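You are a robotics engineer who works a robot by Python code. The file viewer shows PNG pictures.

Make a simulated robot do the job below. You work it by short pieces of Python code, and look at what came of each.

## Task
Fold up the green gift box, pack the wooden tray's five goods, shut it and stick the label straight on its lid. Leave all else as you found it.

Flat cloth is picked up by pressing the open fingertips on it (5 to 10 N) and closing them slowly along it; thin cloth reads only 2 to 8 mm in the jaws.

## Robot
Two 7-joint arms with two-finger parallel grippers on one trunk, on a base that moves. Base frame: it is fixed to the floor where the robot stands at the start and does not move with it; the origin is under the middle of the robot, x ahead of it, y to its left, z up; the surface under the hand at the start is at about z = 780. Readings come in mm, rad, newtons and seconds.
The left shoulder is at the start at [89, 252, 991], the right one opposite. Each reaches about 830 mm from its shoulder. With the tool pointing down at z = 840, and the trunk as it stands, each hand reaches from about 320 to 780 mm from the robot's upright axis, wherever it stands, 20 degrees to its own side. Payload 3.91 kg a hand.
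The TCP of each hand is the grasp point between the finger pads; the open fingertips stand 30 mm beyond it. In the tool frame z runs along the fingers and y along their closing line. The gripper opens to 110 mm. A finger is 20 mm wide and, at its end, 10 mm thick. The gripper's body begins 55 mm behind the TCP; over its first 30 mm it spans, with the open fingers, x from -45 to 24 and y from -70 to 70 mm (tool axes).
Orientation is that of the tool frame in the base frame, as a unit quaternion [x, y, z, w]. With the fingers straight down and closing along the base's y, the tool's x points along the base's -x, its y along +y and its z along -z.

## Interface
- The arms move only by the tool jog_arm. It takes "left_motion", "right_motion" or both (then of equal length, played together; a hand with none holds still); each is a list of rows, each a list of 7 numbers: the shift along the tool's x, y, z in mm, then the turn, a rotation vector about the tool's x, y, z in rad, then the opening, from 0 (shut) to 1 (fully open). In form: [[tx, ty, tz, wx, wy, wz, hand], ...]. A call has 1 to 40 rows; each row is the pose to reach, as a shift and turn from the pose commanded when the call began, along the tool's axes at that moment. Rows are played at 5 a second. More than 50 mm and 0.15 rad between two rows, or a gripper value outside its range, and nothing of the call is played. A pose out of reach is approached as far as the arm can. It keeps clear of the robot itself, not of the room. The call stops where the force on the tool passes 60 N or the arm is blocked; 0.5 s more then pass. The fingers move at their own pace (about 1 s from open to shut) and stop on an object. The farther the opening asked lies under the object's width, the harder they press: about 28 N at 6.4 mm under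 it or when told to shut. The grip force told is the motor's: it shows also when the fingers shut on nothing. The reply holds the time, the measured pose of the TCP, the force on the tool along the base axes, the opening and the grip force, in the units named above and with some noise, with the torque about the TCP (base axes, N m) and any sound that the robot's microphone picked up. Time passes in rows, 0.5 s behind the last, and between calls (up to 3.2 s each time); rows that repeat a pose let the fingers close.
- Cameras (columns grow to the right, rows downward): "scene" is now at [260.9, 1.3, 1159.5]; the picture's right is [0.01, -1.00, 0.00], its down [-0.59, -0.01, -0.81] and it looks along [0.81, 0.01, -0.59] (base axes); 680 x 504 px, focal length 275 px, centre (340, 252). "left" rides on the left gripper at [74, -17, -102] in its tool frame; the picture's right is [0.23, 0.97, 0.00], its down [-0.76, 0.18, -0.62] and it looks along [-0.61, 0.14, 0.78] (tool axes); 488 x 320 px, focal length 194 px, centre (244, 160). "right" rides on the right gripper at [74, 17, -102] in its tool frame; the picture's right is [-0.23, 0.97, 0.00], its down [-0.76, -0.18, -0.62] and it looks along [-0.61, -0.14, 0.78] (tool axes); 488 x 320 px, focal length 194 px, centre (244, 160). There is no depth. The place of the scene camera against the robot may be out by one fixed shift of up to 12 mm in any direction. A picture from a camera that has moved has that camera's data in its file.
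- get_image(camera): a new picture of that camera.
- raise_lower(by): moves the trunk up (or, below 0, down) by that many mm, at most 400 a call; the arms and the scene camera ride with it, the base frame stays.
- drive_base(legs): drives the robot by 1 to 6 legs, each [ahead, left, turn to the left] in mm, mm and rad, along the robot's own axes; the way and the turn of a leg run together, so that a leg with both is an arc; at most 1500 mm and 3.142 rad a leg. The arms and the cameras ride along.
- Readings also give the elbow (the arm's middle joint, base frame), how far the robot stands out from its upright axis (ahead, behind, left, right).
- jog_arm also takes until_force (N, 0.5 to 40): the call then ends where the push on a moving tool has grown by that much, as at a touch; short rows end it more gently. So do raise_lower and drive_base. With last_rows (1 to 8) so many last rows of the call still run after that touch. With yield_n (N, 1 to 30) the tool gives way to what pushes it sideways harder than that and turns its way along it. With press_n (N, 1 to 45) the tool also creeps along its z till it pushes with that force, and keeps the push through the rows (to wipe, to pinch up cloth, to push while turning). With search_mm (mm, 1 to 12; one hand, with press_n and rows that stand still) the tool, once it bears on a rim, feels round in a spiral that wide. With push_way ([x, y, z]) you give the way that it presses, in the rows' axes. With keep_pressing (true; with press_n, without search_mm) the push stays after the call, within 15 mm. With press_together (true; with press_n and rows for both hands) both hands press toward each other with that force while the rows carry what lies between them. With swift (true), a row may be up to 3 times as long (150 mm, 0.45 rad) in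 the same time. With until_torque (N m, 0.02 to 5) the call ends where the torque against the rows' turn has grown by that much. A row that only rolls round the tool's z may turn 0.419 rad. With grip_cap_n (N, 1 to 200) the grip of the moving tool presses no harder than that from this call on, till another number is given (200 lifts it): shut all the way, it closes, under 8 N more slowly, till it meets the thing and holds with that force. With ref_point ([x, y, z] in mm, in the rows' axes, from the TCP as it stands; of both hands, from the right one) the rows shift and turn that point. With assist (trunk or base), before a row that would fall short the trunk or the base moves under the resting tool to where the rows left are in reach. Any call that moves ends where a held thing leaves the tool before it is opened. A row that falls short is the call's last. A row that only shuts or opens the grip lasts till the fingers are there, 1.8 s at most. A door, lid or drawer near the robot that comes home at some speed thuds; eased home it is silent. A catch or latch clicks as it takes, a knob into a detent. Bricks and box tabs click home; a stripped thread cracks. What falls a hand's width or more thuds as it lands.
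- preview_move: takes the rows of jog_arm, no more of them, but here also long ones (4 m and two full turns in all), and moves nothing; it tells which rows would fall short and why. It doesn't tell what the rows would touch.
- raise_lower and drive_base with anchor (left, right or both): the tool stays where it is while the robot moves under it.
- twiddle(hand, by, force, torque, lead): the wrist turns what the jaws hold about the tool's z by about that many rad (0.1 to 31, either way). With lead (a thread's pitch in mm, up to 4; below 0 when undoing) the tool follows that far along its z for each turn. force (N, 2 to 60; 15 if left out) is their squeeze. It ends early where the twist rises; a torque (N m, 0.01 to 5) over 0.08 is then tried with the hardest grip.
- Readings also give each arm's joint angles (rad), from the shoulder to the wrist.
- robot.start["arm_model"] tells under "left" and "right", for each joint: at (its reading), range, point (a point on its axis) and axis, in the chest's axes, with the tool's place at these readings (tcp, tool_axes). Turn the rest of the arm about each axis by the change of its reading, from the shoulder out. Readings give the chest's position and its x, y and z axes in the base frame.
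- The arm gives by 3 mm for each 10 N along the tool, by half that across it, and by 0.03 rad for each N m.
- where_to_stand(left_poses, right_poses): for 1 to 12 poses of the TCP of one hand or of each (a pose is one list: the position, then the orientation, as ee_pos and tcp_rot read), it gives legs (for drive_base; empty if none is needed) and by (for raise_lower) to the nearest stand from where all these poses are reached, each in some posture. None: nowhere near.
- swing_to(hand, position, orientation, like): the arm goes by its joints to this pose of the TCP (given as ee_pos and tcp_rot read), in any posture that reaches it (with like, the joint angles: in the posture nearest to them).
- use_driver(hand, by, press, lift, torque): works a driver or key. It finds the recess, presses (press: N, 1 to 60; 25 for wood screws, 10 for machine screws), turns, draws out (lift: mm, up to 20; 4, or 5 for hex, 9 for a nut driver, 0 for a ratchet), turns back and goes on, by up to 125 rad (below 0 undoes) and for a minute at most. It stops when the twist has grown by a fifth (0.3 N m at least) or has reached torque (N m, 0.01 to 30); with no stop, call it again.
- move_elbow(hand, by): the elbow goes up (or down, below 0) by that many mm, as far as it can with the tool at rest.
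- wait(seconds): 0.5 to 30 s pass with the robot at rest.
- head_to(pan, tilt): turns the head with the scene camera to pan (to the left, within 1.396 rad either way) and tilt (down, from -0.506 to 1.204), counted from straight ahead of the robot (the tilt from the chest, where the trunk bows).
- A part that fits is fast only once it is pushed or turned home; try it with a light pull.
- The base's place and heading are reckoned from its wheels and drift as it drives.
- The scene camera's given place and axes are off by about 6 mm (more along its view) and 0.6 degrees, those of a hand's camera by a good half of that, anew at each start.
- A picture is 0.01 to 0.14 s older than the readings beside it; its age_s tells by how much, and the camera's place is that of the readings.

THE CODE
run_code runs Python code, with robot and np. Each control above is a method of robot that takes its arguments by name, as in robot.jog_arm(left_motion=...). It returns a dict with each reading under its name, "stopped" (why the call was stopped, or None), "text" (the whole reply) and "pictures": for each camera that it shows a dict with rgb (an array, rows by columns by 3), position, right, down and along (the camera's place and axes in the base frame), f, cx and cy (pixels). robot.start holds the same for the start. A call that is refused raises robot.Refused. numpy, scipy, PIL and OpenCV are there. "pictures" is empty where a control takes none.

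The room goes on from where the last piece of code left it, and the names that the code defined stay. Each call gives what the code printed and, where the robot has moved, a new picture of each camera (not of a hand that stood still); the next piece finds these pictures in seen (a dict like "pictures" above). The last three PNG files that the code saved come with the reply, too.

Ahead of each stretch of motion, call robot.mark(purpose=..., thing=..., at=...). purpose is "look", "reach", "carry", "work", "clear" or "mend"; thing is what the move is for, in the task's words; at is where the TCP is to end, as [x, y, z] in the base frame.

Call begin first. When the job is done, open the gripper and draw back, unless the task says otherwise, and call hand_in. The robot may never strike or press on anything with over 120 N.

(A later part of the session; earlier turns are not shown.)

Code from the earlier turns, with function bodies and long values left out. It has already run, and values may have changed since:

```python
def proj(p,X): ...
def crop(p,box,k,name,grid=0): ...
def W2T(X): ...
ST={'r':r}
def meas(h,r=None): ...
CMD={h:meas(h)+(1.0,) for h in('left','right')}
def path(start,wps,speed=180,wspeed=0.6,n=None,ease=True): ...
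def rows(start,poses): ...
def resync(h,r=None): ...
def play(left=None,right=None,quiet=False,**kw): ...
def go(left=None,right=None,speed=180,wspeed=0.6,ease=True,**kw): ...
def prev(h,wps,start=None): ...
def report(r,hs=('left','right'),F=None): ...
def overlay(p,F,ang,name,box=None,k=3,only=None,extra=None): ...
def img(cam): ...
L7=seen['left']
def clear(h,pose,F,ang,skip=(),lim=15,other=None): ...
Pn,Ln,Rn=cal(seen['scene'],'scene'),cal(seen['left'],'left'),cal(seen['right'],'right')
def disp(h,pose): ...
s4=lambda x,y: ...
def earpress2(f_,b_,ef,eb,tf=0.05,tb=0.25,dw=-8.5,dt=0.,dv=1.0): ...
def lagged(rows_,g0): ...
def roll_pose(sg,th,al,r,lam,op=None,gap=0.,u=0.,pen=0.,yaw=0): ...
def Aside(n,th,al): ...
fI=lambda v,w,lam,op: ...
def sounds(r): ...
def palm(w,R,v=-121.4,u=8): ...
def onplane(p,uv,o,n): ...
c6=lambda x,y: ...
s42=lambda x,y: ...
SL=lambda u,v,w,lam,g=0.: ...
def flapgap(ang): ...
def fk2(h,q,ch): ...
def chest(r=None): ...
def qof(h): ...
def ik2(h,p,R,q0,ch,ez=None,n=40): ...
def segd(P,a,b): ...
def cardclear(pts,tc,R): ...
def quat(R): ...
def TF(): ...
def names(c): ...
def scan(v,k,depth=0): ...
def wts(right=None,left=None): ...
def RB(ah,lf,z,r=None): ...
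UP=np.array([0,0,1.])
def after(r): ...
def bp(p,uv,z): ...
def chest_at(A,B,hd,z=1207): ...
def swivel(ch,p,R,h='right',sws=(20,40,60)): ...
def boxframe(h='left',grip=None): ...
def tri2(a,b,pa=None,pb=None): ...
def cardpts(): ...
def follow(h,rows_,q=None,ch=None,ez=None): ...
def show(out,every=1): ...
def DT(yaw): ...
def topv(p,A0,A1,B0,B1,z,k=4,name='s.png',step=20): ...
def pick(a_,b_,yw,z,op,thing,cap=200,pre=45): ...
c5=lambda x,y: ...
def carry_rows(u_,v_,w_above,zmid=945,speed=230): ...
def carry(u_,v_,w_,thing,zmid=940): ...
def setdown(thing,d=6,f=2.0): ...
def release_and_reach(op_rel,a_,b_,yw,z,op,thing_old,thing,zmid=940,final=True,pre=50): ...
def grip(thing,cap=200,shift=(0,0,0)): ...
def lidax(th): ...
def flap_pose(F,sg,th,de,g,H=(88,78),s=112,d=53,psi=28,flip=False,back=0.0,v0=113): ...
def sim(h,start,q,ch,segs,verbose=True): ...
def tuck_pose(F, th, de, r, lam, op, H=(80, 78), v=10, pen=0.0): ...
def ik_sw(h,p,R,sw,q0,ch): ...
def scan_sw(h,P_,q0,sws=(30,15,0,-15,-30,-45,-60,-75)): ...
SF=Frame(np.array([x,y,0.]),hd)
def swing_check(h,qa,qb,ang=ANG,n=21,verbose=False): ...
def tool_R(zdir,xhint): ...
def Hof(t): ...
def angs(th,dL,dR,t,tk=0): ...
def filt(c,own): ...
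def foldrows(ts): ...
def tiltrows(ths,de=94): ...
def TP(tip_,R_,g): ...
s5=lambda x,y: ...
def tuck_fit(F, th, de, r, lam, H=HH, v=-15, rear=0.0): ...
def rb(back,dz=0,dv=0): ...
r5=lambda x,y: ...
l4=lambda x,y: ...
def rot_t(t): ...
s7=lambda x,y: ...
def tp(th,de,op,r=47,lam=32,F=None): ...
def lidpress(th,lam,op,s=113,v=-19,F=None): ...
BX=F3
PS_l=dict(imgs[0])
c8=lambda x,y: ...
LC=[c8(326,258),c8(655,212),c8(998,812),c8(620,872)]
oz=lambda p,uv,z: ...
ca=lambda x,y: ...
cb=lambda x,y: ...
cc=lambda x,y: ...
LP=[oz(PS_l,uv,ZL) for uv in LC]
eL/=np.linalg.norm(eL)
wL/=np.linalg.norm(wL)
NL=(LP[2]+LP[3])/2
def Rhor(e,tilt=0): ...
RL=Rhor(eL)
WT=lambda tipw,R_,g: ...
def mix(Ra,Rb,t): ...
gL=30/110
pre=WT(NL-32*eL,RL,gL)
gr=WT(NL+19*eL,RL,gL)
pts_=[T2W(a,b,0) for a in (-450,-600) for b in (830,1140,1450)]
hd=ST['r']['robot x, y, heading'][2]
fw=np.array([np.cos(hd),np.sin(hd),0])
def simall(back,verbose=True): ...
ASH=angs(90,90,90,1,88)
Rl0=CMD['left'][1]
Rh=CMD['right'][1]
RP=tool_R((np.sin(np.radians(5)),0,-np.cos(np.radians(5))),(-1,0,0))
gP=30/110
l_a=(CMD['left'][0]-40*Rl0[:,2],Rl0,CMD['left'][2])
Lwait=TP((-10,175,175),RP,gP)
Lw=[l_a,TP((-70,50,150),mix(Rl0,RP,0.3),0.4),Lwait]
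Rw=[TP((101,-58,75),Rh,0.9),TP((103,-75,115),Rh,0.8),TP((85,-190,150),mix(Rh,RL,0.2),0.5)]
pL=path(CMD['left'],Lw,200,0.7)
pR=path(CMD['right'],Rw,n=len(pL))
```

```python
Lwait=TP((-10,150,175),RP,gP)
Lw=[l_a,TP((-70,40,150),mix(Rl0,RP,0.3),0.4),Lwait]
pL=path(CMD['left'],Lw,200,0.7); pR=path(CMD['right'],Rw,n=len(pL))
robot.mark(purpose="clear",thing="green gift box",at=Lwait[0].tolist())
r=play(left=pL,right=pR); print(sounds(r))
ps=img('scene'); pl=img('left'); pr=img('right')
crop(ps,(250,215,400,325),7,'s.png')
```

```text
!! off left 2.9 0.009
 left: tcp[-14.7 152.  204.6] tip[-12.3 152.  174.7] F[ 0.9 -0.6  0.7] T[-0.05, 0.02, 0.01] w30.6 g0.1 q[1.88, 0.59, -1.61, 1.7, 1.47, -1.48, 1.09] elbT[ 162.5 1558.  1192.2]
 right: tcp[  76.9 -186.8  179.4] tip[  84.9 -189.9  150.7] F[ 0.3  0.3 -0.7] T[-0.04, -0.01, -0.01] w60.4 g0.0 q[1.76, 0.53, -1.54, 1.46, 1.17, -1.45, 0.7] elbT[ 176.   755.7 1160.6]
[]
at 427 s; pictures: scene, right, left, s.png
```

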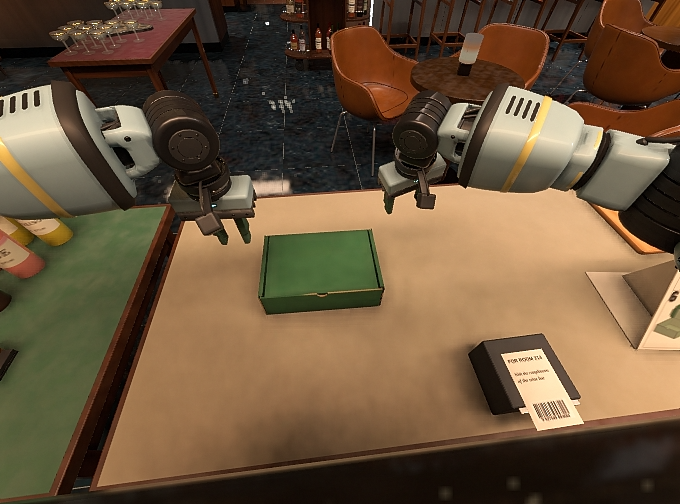

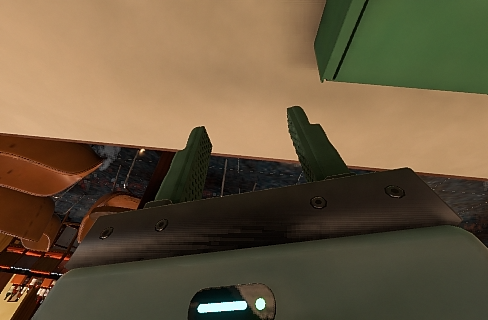

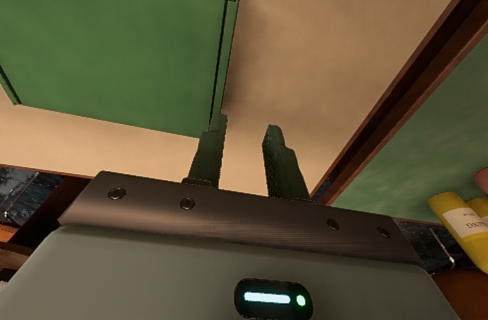

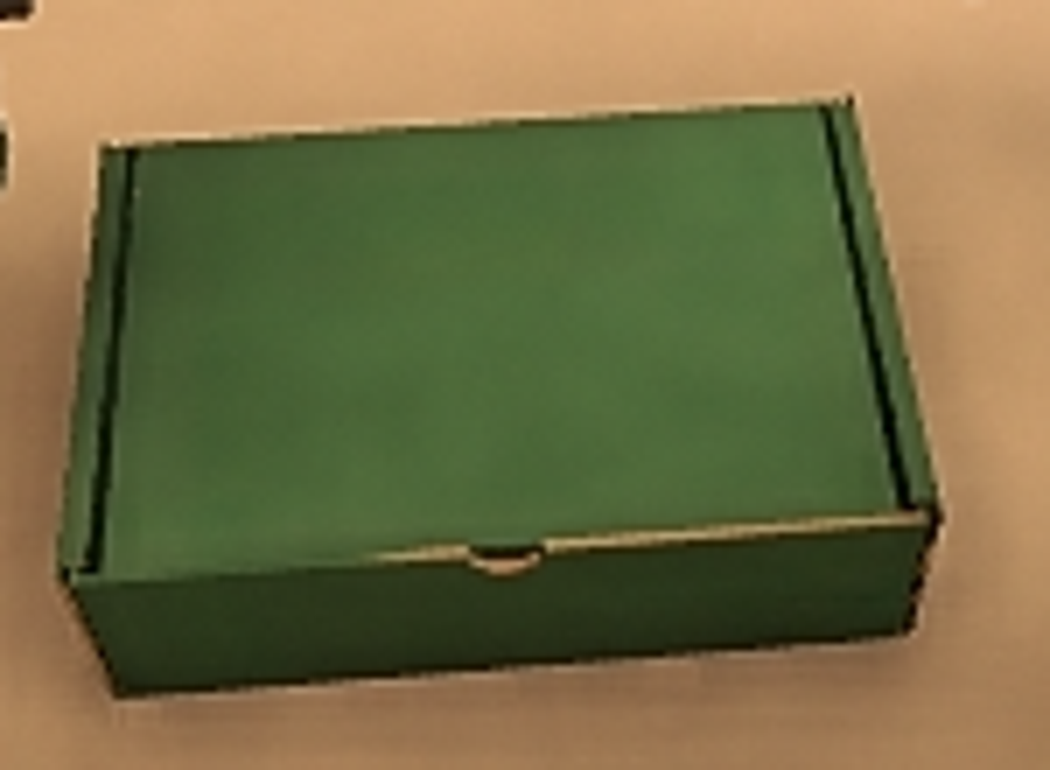

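```python
def avg(cam,n=5):
    I=[img(cam) for _ in range(n)]; P=dict(I[0]); P['rgb']=np.mean([i['rgb'] for i in I],0).round().astype(np.uint8)
    for k in ('position','right','down','along'): P[k]=np.mean([np.array(i[k]) for i in I],0)
    return P
PS_shut=avg('scene'); PL_shut=avg('left'); PR_shut=avg('right')
robot.mark(purpose="reach",thing="label",at=(NL-11*eL).tolist())
r=robot.drive_base(legs=[[-200,0,0]]); after(r); report(r); print(r['robot x, y, heading'],r['chest position'],r['stopped'])
PS_b=avg('scene')
uv=proj(PS_b,NL+40*eL); print(uv)
bx_=(int(uv[0])-70,int(uv[1])-65,int(uv[0])+60,int(uv[1])+50)
overlay(PS_b,BX,None,'s.png',box=bx_,k=8,extra=LP); print(bx_)
```

```text
stopped: None [] | robot [-373. 1141.] 0.6 chest [-346. 1142. 1209.] 19.3 [-458.0, 56.0] [632.0, 280.0, 479.0, 462.0]
left tcpT [ 143. 1299.  984.] F [-0.3, 0.3, 0.7] T [0.04, 0.0, 0.01] w 30.6 elb [ -39. 1558. 1194.] [ 1.9  0.6 -1.6  1.7  1.5 -1.5  1.1]
right tcpT [232. 960. 958.] F [0.2, -0.5, -1.2] T [0.02, 0.01, 0.01] w 55.3 elb [ -29.  753. 1159.] [ 1.8  0.5 -1.5  1.5  1.2 -1.4  0.7]
 left: tcp[-215.5  148.4  203.9] tip[-212.9  148.4  174. ] F[-0.4  0.2  0.7] T[0.04, 0.01, 0.01] w30.6 g0.0 q[1.88, 0.59, -1.61, 1.7, 1.46, -1.48, 1.1] elbT[ -38.9 1558.  1193.9]
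 right: tcp[-124.6 -189.6  177.9] tip[-116.5 -192.8  149.2] F[ 0.3 -0.5 -1.2] T[0.02, 0.01, 0.01] w55.3 g0.0 q[1.76, 0.53, -1.54, 1.46, 1.17, -1.45, 0.7] elbT[ -29.3  752.5 1159.1]
[177.7, 671.4, -0.182] [204.3, 667.5, 1208.6] None
[490.5 287.5]
(420, 222, 550, 337)
at 429 s; pictures: scene, right, left, s.png
```

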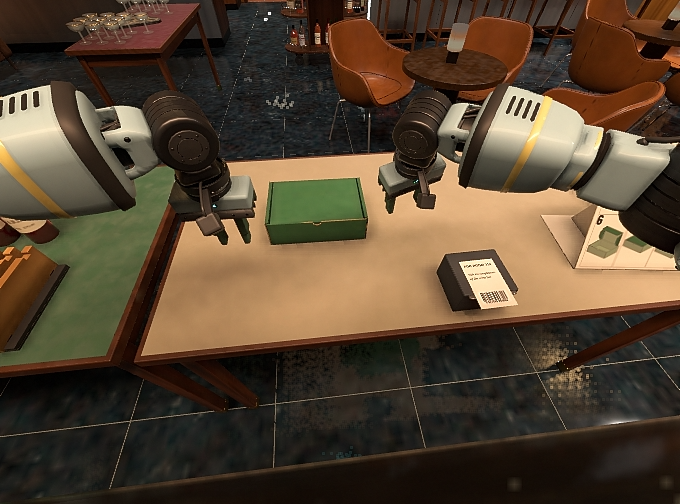

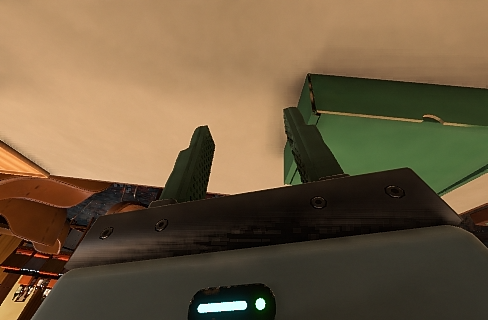

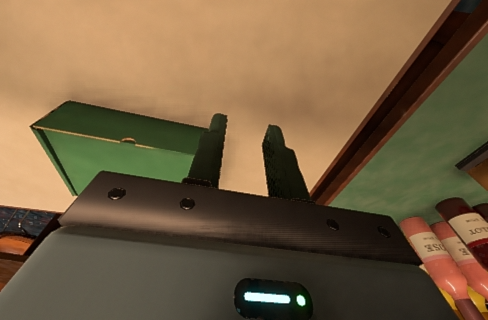

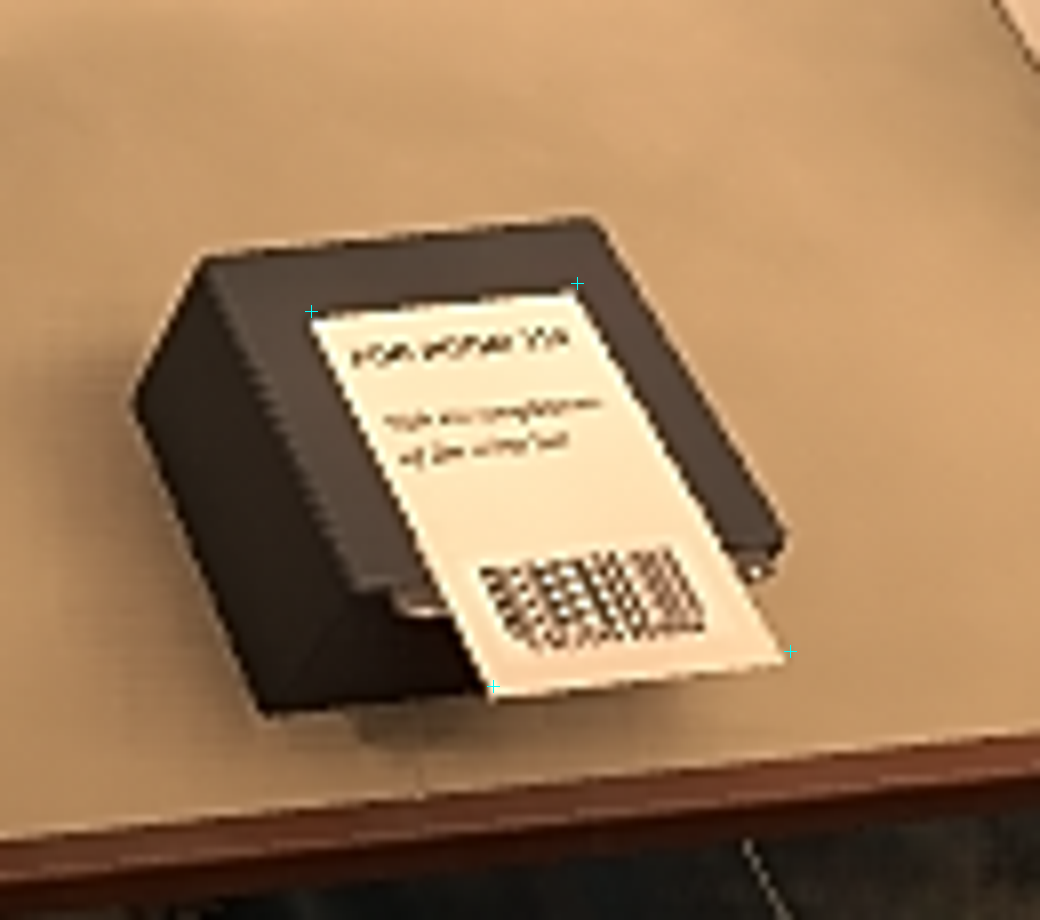

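```python
cs=lambda x,y: np.array([420+x/8-0.5,222+y/8-0.5])
LCb=[cs(310,320),cs(574,292),cs(787,658),cs(490,697)]
for i in range(4): print(tri2(LC[i],LCb[i],PS_l,PS_b), W2T(oz(PS_b,LCb[i],854)))
ZL=854.; LPb=[oz(PS_b,uv,ZL) for uv in LCb]; NL=(LPb[2]+LPb[3])/2
pre=WT(NL-30*eL,RL,gL); gr=WT(NL+19*eL,RL,gL)
print(SF.inv(CMD['right'][0]+30*CMD['right'][1][:,2]))
W_=[WT(SF.p(290,-235,915),mix(Rh,RL,0.55),0.38),WT(SF.p(175,-280,890),mix(Rh,RL,0.88),gL),WT(NL-36*eL+8*UP+20*wL,RL,gL),pre]
rr=path(CMD['right'],W_,200,0.65)
allr=rr+list(path(pre,[gr],60))
o=follow('right',allr)
for i,(x,P_) in enumerate(zip(o,allr)): print(i,np.round(x[0],2).tolist(),round(x[1]),round(x[2]),'elb',np.round(SF.inv(x[3][3])).astype(int).tolist(),'disp',disp('right',P_),min(x[4]),clear('right',P_,BX,ASH,lim=25))
prev('right',allr)
```

```text
([132, 842, 849], np.float64(1.3)) [128.2 845.7 854. ]
([135, 764, 849], np.float64(1.8)) [131.3 769.  854. ]
([19, 762, 852], np.float64(1.3)) [ 18.2 764.5 854. ]
([17, 838, 849], np.float64(1.8)) [ 14.3 841.9 854. ]
[ 405.  -187.6  929.2]
0 [1.77, 0.57, -1.57, 1.56, 1.1, -1.45, 0.73] 0 0 elb [134, -402, 1160] disp 120 335 []
1 [1.77, 0.61, -1.6, 1.67, 1.02, -1.46, 0.77] 0 0 elb [127, -414, 1161] disp 110 332 []
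2 [1.77, 0.65, -1.64, 1.79, 0.92, -1.47, 0.8] 0 0 elb [120, -426, 1161] disp 100 330 []
3 [1.77, 0.69, -1.7, 1.91, 0.81, -1.49, 0.84] 0 0 elb [113, -437, 1161] disp 89 329 []
4 [1.77, 0.73, -1.76, 2.03, 0.67, -1.53, 0.87] 0 0 elb [105, -448, 1159] disp 80 328 []
5 [1.76, 0.76, -1.83, 2.14, 0.51, -1.57, 0.89] 0 0 elb [97, -458, 1155] disp 71 328 []
6 [1.74, 0.79, -1.92, 2.24, 0.33, -1.63, 0.9] 0 0 elb [88, -466, 1150] disp 59 327 []
7 [1.72, 0.82, -2.03, 2.32, 0.13, -1.69, 0.89] 0 0 elb [80, -474, 1142] disp 47 327 []
8 [1.69, 0.84, -2.15, 2.38, -0.08, -1.75, 0.88] 0 0 elb [72, -480, 1134] disp 36 327 []
9 [1.66, 0.85, -2.28, 2.41, -0.3, -1.81, 0.85] 0 0 elb [64, -485, 1125] disp 24 326 []
10 [1.63, 0.86, -2.41, 2.4, -0.52, -1.86, 0.83] 0 0 elb [57, -489, 1116] disp 20 326 []
11 [1.6, 0.86, -2.52, 2.37, -0.71, -1.9, 0.8] 0 0 elb [50, -491, 1109] disp 14 327 []
12 [1.51, 0.92, -2.55, 2.32, -0.91, -1.88, 0.75] 0 0 elb [27, -505, 1096] disp 12 334 []
13 [1.42, 0.99, -2.55, 2.24, -1.09, -1.83, 0.73] 0 0 elb [1, -519, 1089] disp 25 344 []
14 [1.38, 1.04, -2.55, 2.15, -1.2, -1.79, 0.75] 0 0 elb [-14, -527, 1088] disp 28 327 ['body/table:19', 'wrist/table:20']
15 [1.39, 1.07, -2.55, 2.09, -1.21, -1.74, 0.81] 0 0 elb [-22, -534, 1094] disp 24 305 ['body/table:11', 'wrist/table:12']
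16 [1.4, 1.07, -2.54, 2.09, -1.19, -1.73, 0.82] 0 0 elb [-20, -533, 1096] disp 18 301 ['body/table:11', 'wrist/table:12']
17 [1.42, 1.07, -2.53, 2.08, -1.17, -1.71, 0.83] 0 0 elb [-16, -532, 1098] disp 11 295 ['body/table:11', 'wrist/table:12']
18 [1.44, 1.06, -2.52, 2.06, -1.15, -1.68, 0.83] 0 0 elb [-12, -531, 1099] disp 11 288 ['body/table:11', 'wrist/table:12']
19 [1.45, 1.05, -2.5, 2.05, -1.13, -1.66, 0.84] 0 0 elb [-9, -530, 1101] disp 11 280 ['body/table:11', 'wrist/table:12']
20 [1.46, 1.05, -2.5, 2.04, -1.11, -1.64, 0.85] 0 0 elb [-6, -529, 1102] disp 6 275 ['body/table:11', 'wrist/table:12']
right every row is in reach
at 429 s; pictures: scene
```

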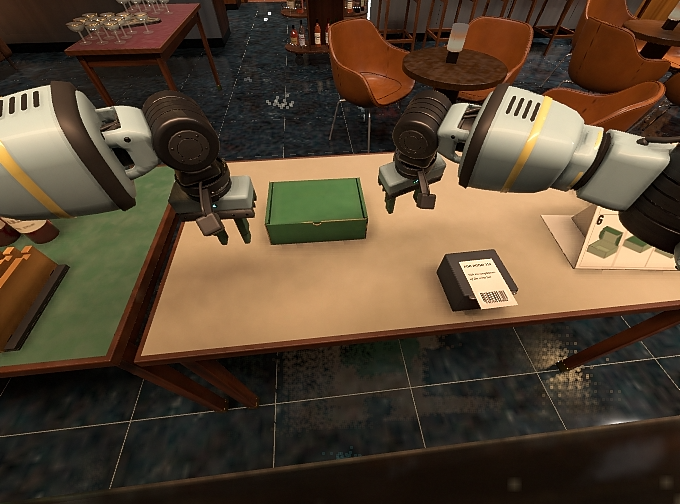

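```python
ZL=852.; LPb=[oz(PS_b,uv,ZL) for uv in LCb]; NL=(LPb[2]+LPb[3])/2
pre=WT(NL-30*eL,RL,gL); gr=WT(NL+19*eL,RL,gL)
W_=[WT(SF.p(290,-210,915),mix(Rh,RL,0.55),0.38),WT(SF.p(165,-250,892),mix(Rh,RL,0.9),gL),WT(NL-38*eL+8*UP+28*wL,RL,gL),pre]
rr=path(CMD['right'],W_,200,0.65)
print([disp('right',P_) for P_ in rr])
w=robot.preview_move(right_motion=rows(CMD['right'],rr+[gr])); print(w['text'])
if 'every row' in w['text']:
    robot.mark(purpose="reach",thing="label",at=gr[0].tolist())
    r=play(right=rr)
    PS_c=avg('scene'); PR_c2=avg('right')
    overlay(PR_c2,BX,None,'r.png',box=(100,0,400,220),k=4,extra=LPb)
    overlay(PS_c,BX,None,'s.png',box=(420,222,570,372),k=6,extra=LPb)
```

```text
[121, 113, 105, 97, 89, 84, 81, 73, 64, 54, 44, 43, 39, 28, 31, 29, 22]
every row is in reach
  !! off right 3.4 0.004
 right: tcp[-401.4 -352.3   73.2] tip[-371.4 -351.    73.1] F[ 0.3 -1.2  0.6] T[0.03, 0.01, -0.02] w30.4 g0.1 q[1.12, 1.2, -2.2, 2.1, -1.3, -1.57, 0.76] elbT[-237.   588.4 1089. ]
at 432 s; pictures: scene, right, r.png, s.png
```

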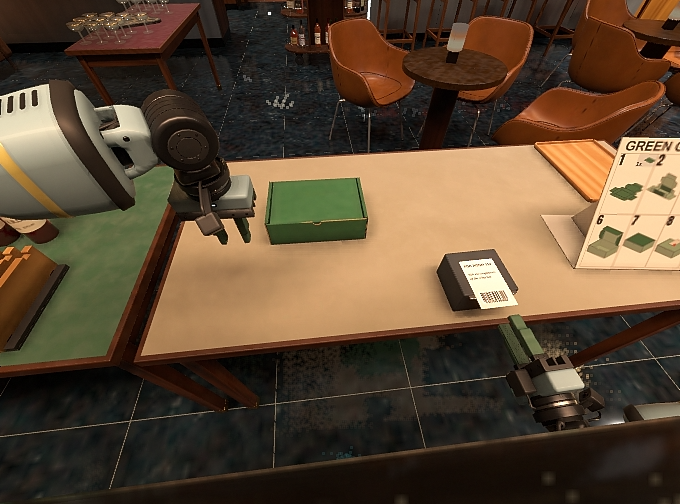

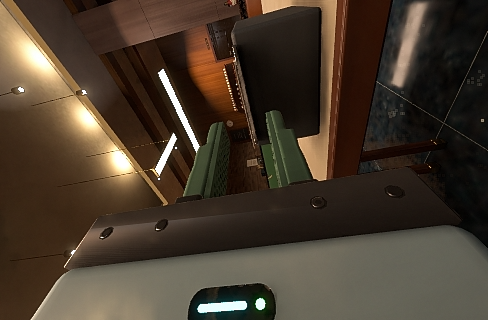

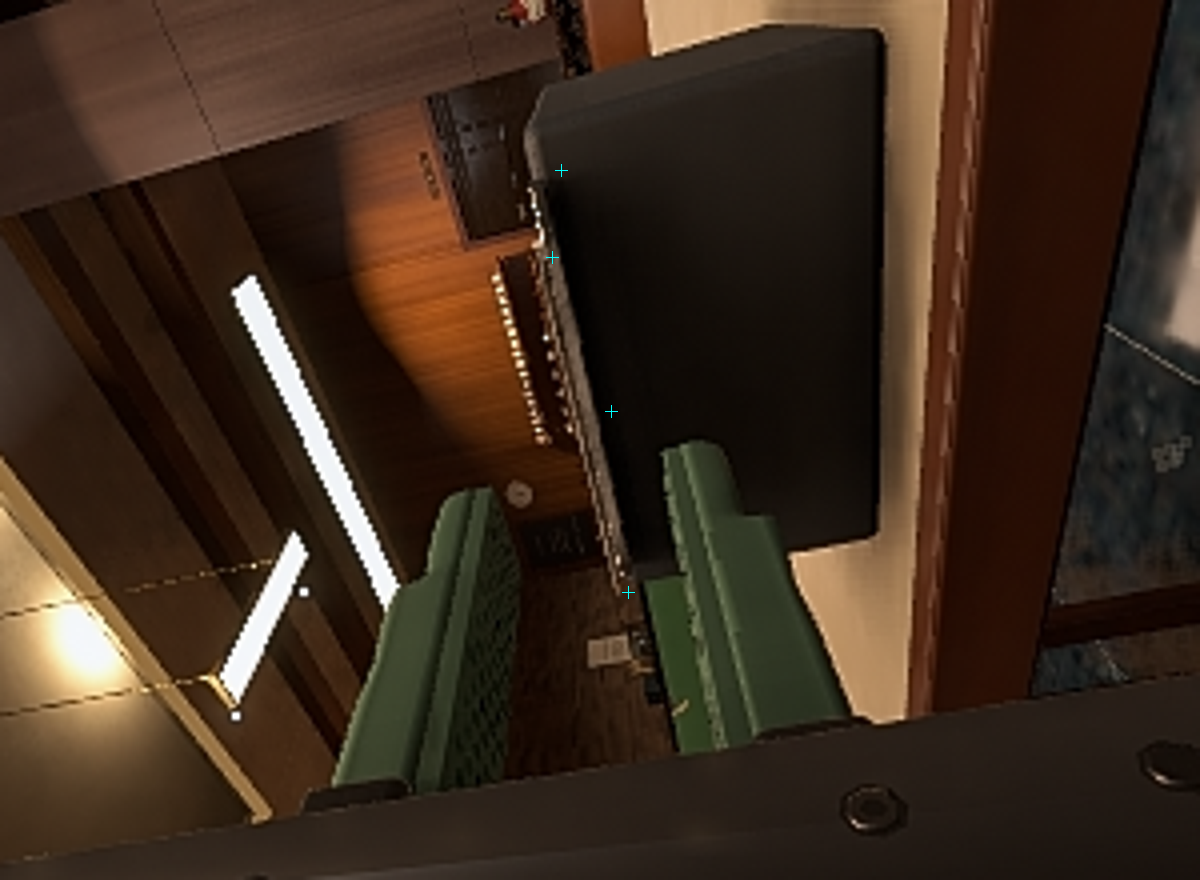

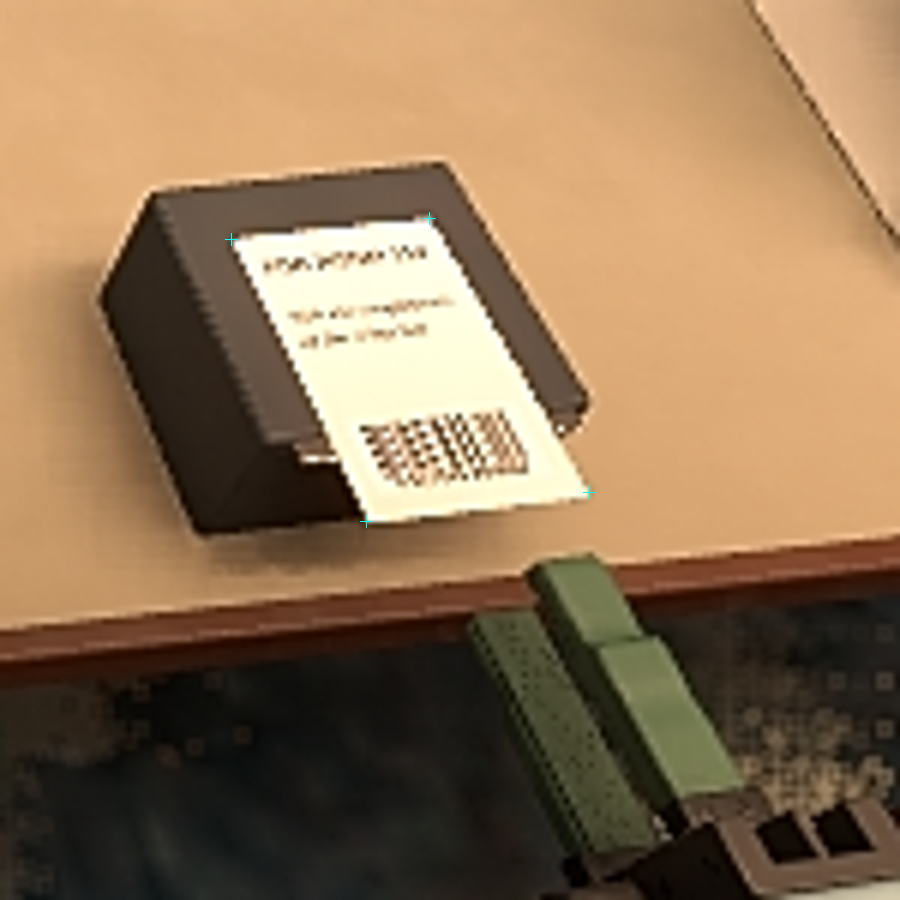

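```python
P_=dict(PR_c2); P_['rgb']=(255*(PR_c2['rgb']/255.)**0.55).astype(np.uint8)
crop(P_,(205,30,285,160),8,'r.png',grid=10)
for z in (850,853,856,859): print(z,[np.round(proj(PR_c2,oz(PS_b,uv,z)),1).tolist() for uv in LCb[2:]])
p,R=meas('right')
print('tips',[np.round(proj(PR_c2,p+R@np.array([x,y,30])),1).tolist() for x in (10,-10) for y in (-15.2,15.2)])
print('scene tips',[np.round((proj(PS_c,p+R@np.array([x,y,30]))+0.5-[420,222])*6).tolist() for x in (10,-10) for y in (-25.2,15.2)])
```

```text
850 [[239.8, 60.8], [258.3, 145.8]]
853 [[236.6, 65.5], [255.8, 148.6]]
856 [[233.5, 70.2], [253.2, 151.3]]
859 [[230.4, 74.8], [250.7, 154.1]]
tips [[224.2, 123.0], [266.1, 114.3], [231.5, 145.6], [270.2, 138.1]]
scene tips [[602.0, 561.0], [538.0, 616.0], [540.0, 569.0], [479.0, 623.0]]
at 432 s; pictures: r.png
```

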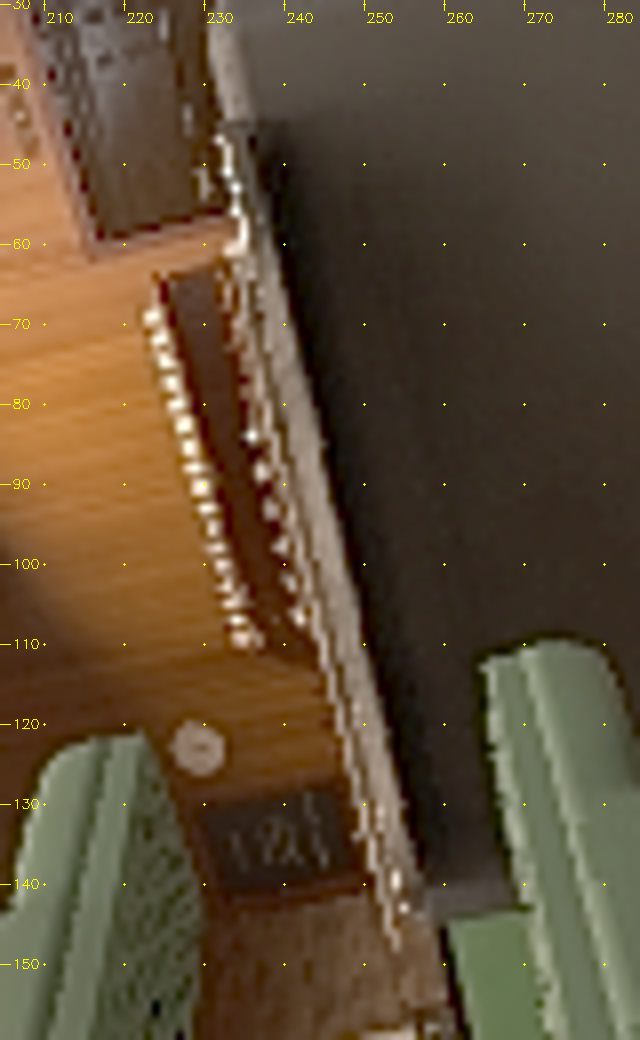

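```python
ZL=854.; LPb=[oz(PS_b,uv,ZL) for uv in LCb]; NL=(LPb[2]+LPb[3])/2
g1=WT(NL+18*eL,RL,18/110)
rr=path(CMD['right'],[g1],70)
robot.mark(purpose="reach",thing="label",at=g1[0].tolist())
r=play(right=rr)
p,R=meas('right'); t_=p+30*R[:,2]-NL; print('tip rel',t_@eL,t_@wL,t_[2])
PS_d=avg('scene',3); PR_d2=avg('right',3)
P_=dict(PR_d2); P_['rgb']=(255*(PR_d2['rgb']/255.)**0.55).astype(np.uint8)
crop(P_,(170,0,330,190),5,'r.png',grid=10)
crop(PS_d,(420,222,570,372),6,'s.png')
```

```text
right: tcp[-351.  -347.3   73. ] tip[-321.  -346.    73.2] F[-0.5 -0.   0.1] T[0.0, 0.03, 0.0] w18.0 g0.0 q[1.18, 1.16, -2.12, 2.03, -1.21, -1.48, 0.78] elbT[-218.6  598.9 1089.5]
tip rel 18.22739840588995 1.0732601361992753 -0.8348042724550169
at 434 s; pictures: scene, right, r.png, s.png
```

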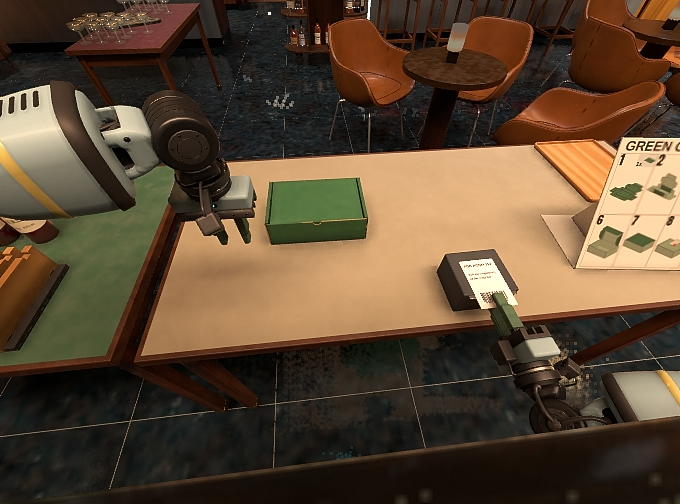

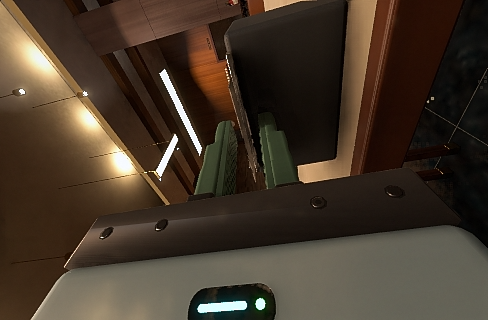

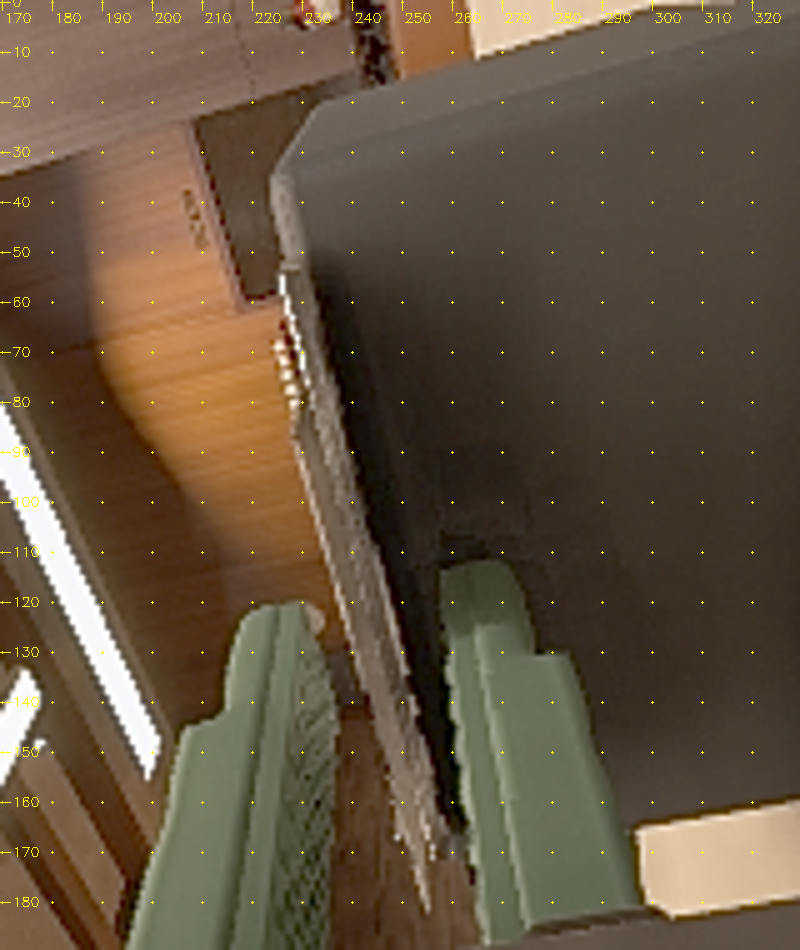

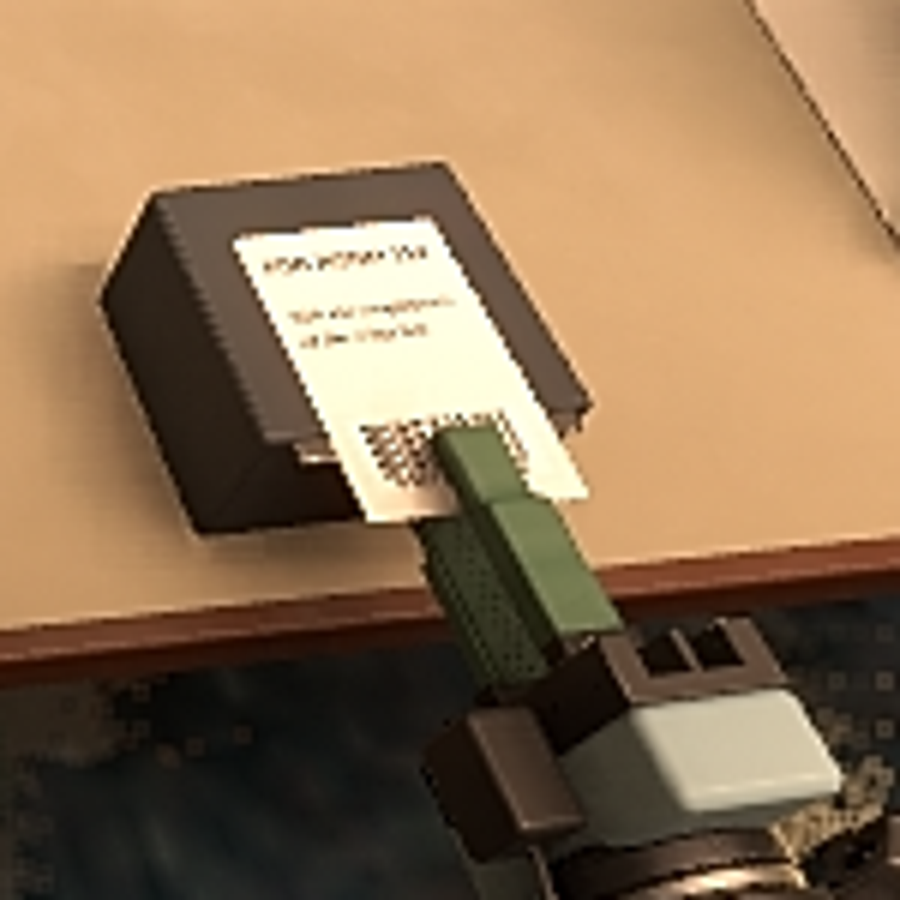

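```python
p,R=meas('right')
for dz in (-1,0,1,2,3):
    c_=p+30*R[:,2]-18.2*eL+dz*UP-1.07*wL
    print(dz,[np.round(proj(PR_d2,c_+s*38*wL),1).tolist() for s in (-1,1)])
print('tips',[np.round(proj(PR_d2,p+R@np.array([x,y,30])),1).tolist() for x in (10,-10) for y in (-9,9)])
```

```text
-1 [[233.5, 87.6], [259.0, 184.0]]
0 [[231.8, 88.0], [257.7, 184.2]]
1 [[230.0, 88.4], [256.5, 184.4]]
2 [[228.2, 88.9], [255.2, 184.6]]
3 [[226.5, 89.3], [254.0, 184.8]]
tips [[231.9, 122.5], [256.7, 117.4], [238.6, 145.2], [261.5, 140.8]]
at 434 s; pictures: none, as the robot has not moved
```

```python
c0=(CMD['right'][0]+1.2*UP,CMD['right'][1],0.0)
robot.mark(purpose="work",thing="label (pinch its free end)",at=c0[0].tolist())
r=play(right=[(c0[0],c0[1],CMD['right'][2]*0.5),c0,c0,c0],grip_cap_n=28); print(sounds(r))
GRIP0=meas('right')
c1=(c0[0]-22*eL+6*UP,c0[1],0.0)
robot.mark(purpose="work",thing="label (draw it off the dispenser)",at=c1[0].tolist())
r=go(right=[c1],speed=25,until_force=5); print(sounds(r))
PS_d=avg('scene',3); PR_d2=avg('right',3)
P_=dict(PR_d2); P_['rgb']=(255*(PR_d2['rgb']/255.)**0.55).astype(np.uint8)
crop(P_,(170,0,330,190),5,'r.png',grid=10)
crop(PS_d,(420,222,570,372),6,'s.png')
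```

```text
right: tcp[-349.8 -346.5   75. ] tip[-319.8 -345.3   75.3] F[-0.7 -0.1  2.8] T[-0.08, -0.1, 0.02] w0.4 g27.3 q[1.18, 1.16, -2.12, 2.04, -1.21, -1.48, 0.77] elbT[-218.1  598.7 1084.7]
  >> ['left_mean force: [-0.06, -0.09, -0.3]', 'right_mean force: [-0.39, 0.05, 2.76]']
[]
 right: tcp[-351.  -347.4   74.8] tip[-321.  -346.2   74.9] F[ 0.4 -0.5  0.3] T[-0.05, -0.0, 0.01] w0.4 g27.6 q[1.18, 1.16, -2.11, 2.04, -1.21, -1.48, 0.77] elbT[-218.7  596.2 1087. ]
  >> ["stopped in row 2 (right hand): the force on the tool changed by as much as was asked; the commanded pose now lies on the row's line, as far along as the tool got"]
[]
at 436 s; pictures: scene, right, r.png, s.png
```

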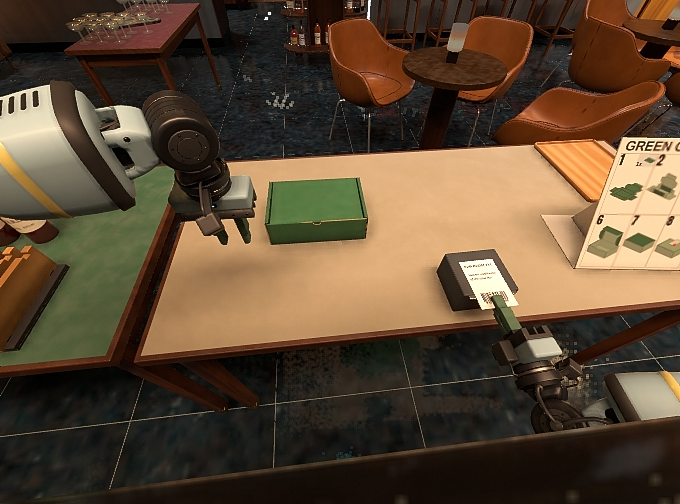

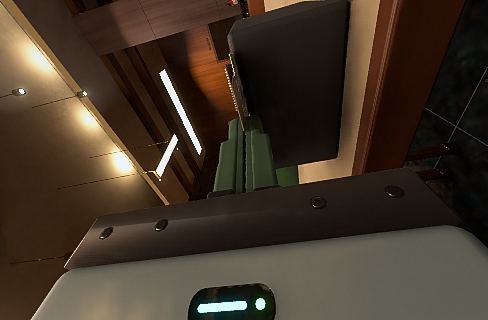

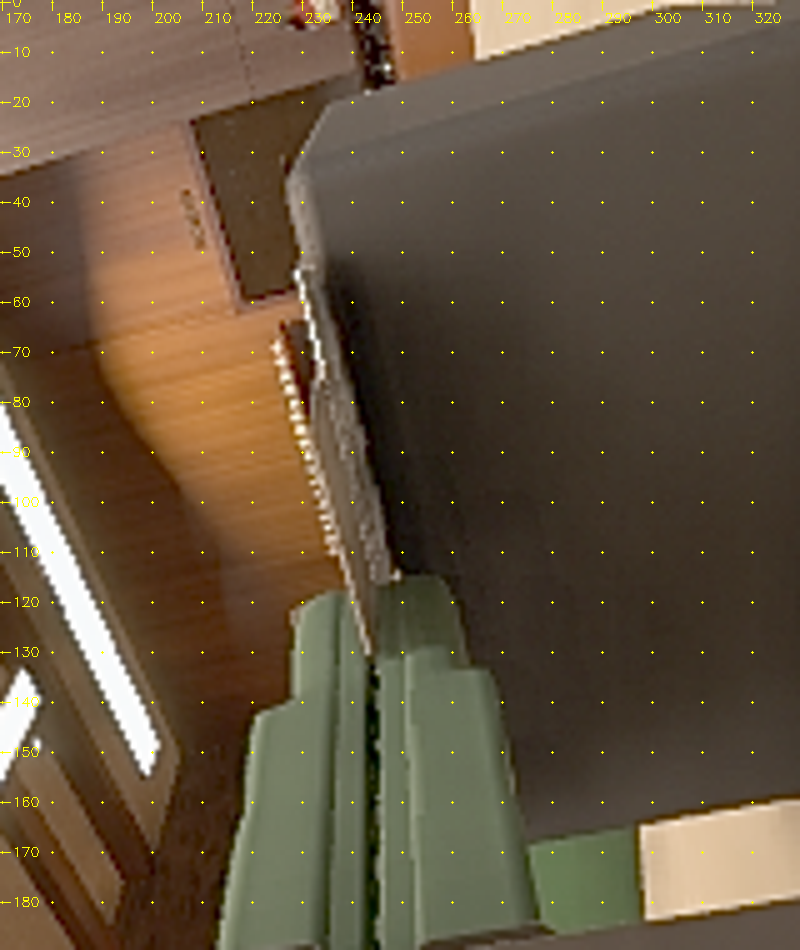

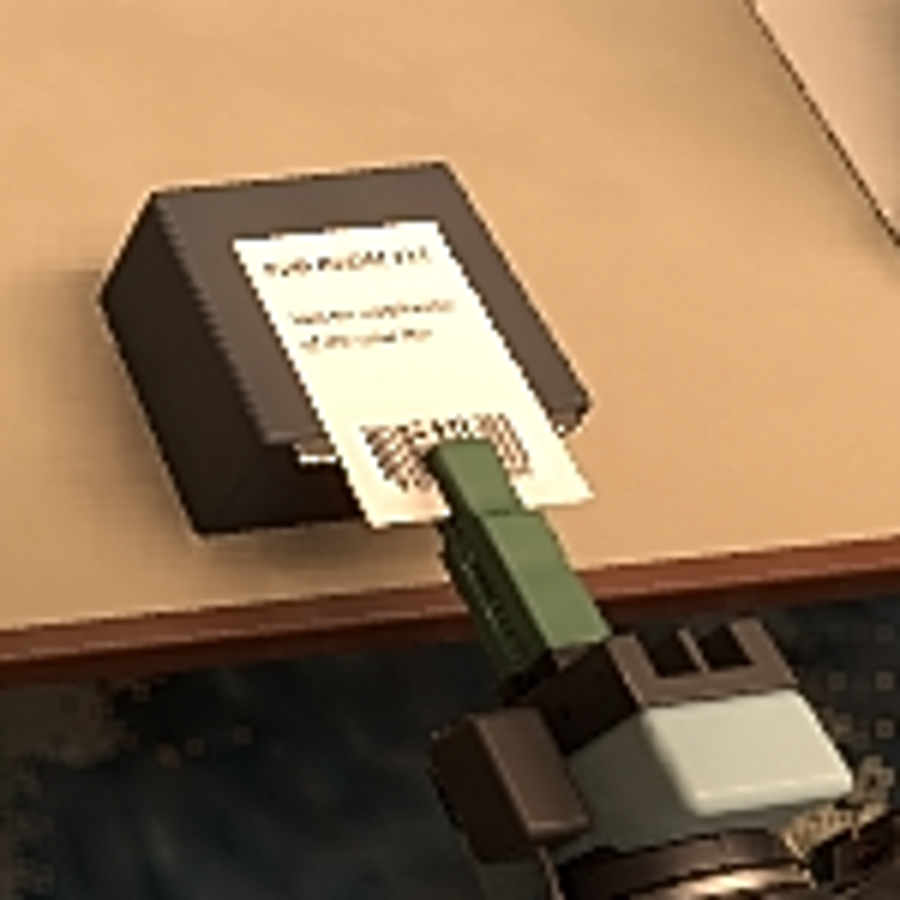

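```python
print(CMD['right'][2]); CMD['right']=(CMD['right'][0],CMD['right'][1],0.0)
r=go(right=[c1],speed=25,until_force=8); print(sounds(r))
PS_d=avg('scene',3); PR_d2=avg('right',3)
P_=dict(PR_d2); P_['rgb']=(255*(PR_d2['rgb']/255.)**0.55).astype(np.uint8)
crop(P_,(170,0,330,190),5,'r.png',grid=10)
crop(PS_d,(420,222,570,372),6,'s.png')
```

```text
0.0
 right: tcp[-372.4 -348.6   81. ] tip[-342.5 -347.4   81.1] F[0.1 0.3 0.2] T[-0.02, -0.0, 0.01] w0.4 g27.5 q[1.15, 1.2, -2.13, 2.09, -1.25, -1.5, 0.75] elbT[-228.9  590.4 1087.2]
[]
at 438 s; pictures: scene, right, r.png, s.png
```

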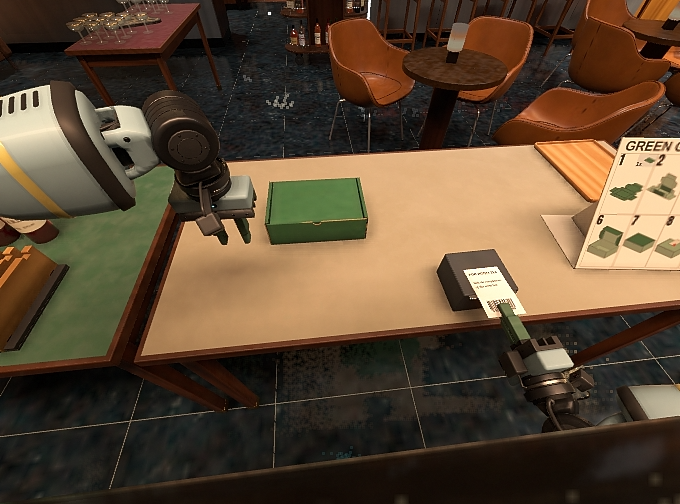

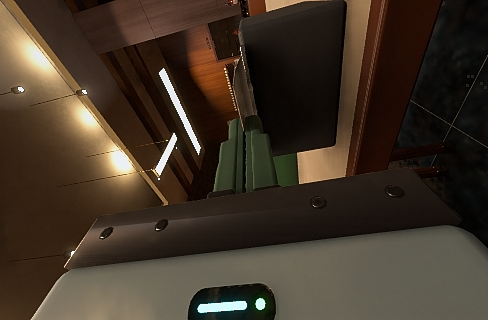

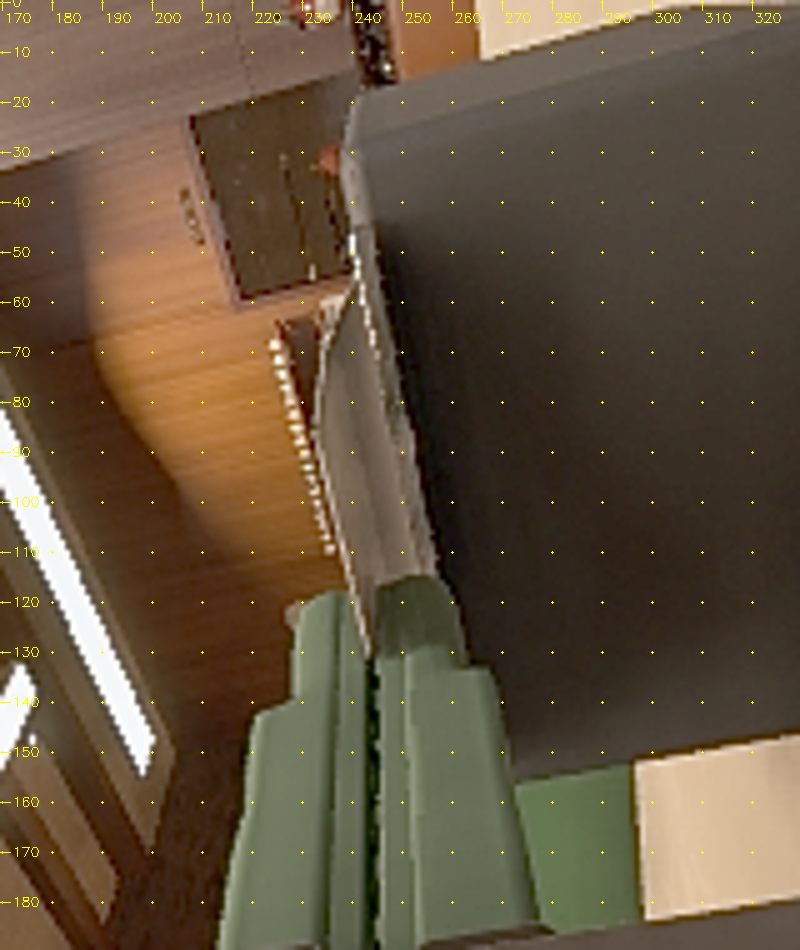

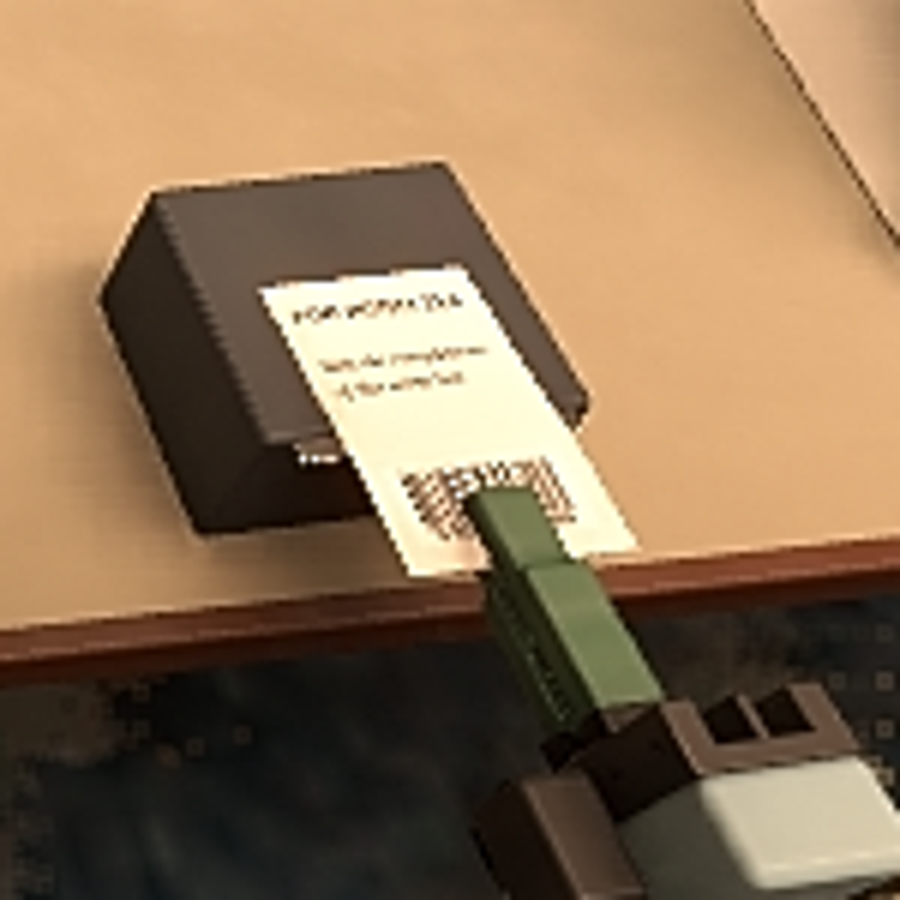

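```python
eu=BX.R[:,0]; RLb=Rhor(eu,0)
t0=CMD['right'][0]+30*CMD['right'][1][:,2]
W_=[WT(t0-6*eL+40*UP+8*wL,RL,0),TP((-315,-240,150),mix(RL,RLb,0.5),0),TP((-235,-19,165),RLb,0)]
rr=path(CMD['right'],W_,170,0.6)
o=follow('right',rr)
for i,(x,P_) in enumerate(zip(o,rr)): print(i,np.round(x[0],2).tolist(),round(x[1]),round(x[2]),np.round(W2T(P_[0]+30*P_[1][:,2])),'disp',disp('right',P_),clear('right',P_,BX,ASH,lim=25,other=CMD['left']))
prev('right',rr)
```

```text
0 [1.17, 1.25, -2.13, 2.17, -1.25, -1.48, 0.71] 0 0 [  8. 805. 883.] disp 15 ['hand:456']
1 [1.19, 1.29, -2.12, 2.24, -1.25, -1.47, 0.67] 0 0 [  6. 811. 901.] disp 33 ['hand:447']
2 [1.2, 1.27, -2.11, 2.29, -1.22, -1.49, 0.61] 0 0 [  8. 825. 911.] disp 43 ['hand:430']
3 [1.21, 1.19, -2.08, 2.32, -1.15, -1.52, 0.52] 0 0 [ 18. 852. 920.] disp 49 ['hand:400']
4 [1.22, 1.08, -2.04, 2.33, -1.07, -1.58, 0.42] 0 0 [ 31. 886. 927.] disp 59 ['hand:363']
5 [1.22, 0.97, -2.0, 2.32, -1.0, -1.63, 0.34] 0 0 [ 44. 919. 931.] disp 65 ['hand:328']
6 [1.23, 0.86, -1.95, 2.3, -0.94, -1.67, 0.28] 0 0 [ 55. 950. 934.] disp 84 ['hand:295']
7 [1.23, 0.75, -1.91, 2.26, -0.89, -1.71, 0.23] 0 0 [ 67. 981. 938.] disp 82 ['hand:263']
8 [1.24, 0.65, -1.88, 2.21, -0.84, -1.73, 0.19] 0 0 [  78. 1012.  940.] disp 92 ['hand:231']
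9 [1.24, 0.56, -1.84, 2.15, -0.8, -1.75, 0.15] 0 0 [  89. 1041.  942.] disp 110 ['hand:202']
10 [1.24, 0.47, -1.81, 2.09, -0.77, -1.75, 0.13] 0 0 [  99. 1068.  944.] disp 128 ['hand:176']
11 [1.25, 0.4, -1.79, 2.02, -0.74, -1.75, 0.12] 0 0 [ 108. 1093.  944.] disp 145 ['hand:151']
12 [1.25, 0.33, -1.77, 1.96, -0.72, -1.75, 0.11] 0 0 [ 116. 1114.  945.] disp 161 ['hand:130']
13 [1.25, 0.28, -1.76, 1.9, -0.7, -1.74, 0.1] 0 0 [ 123. 1131.  945.] disp 176 ['hand:113']
right every row is in reach
at 438 s; pictures: scene
```

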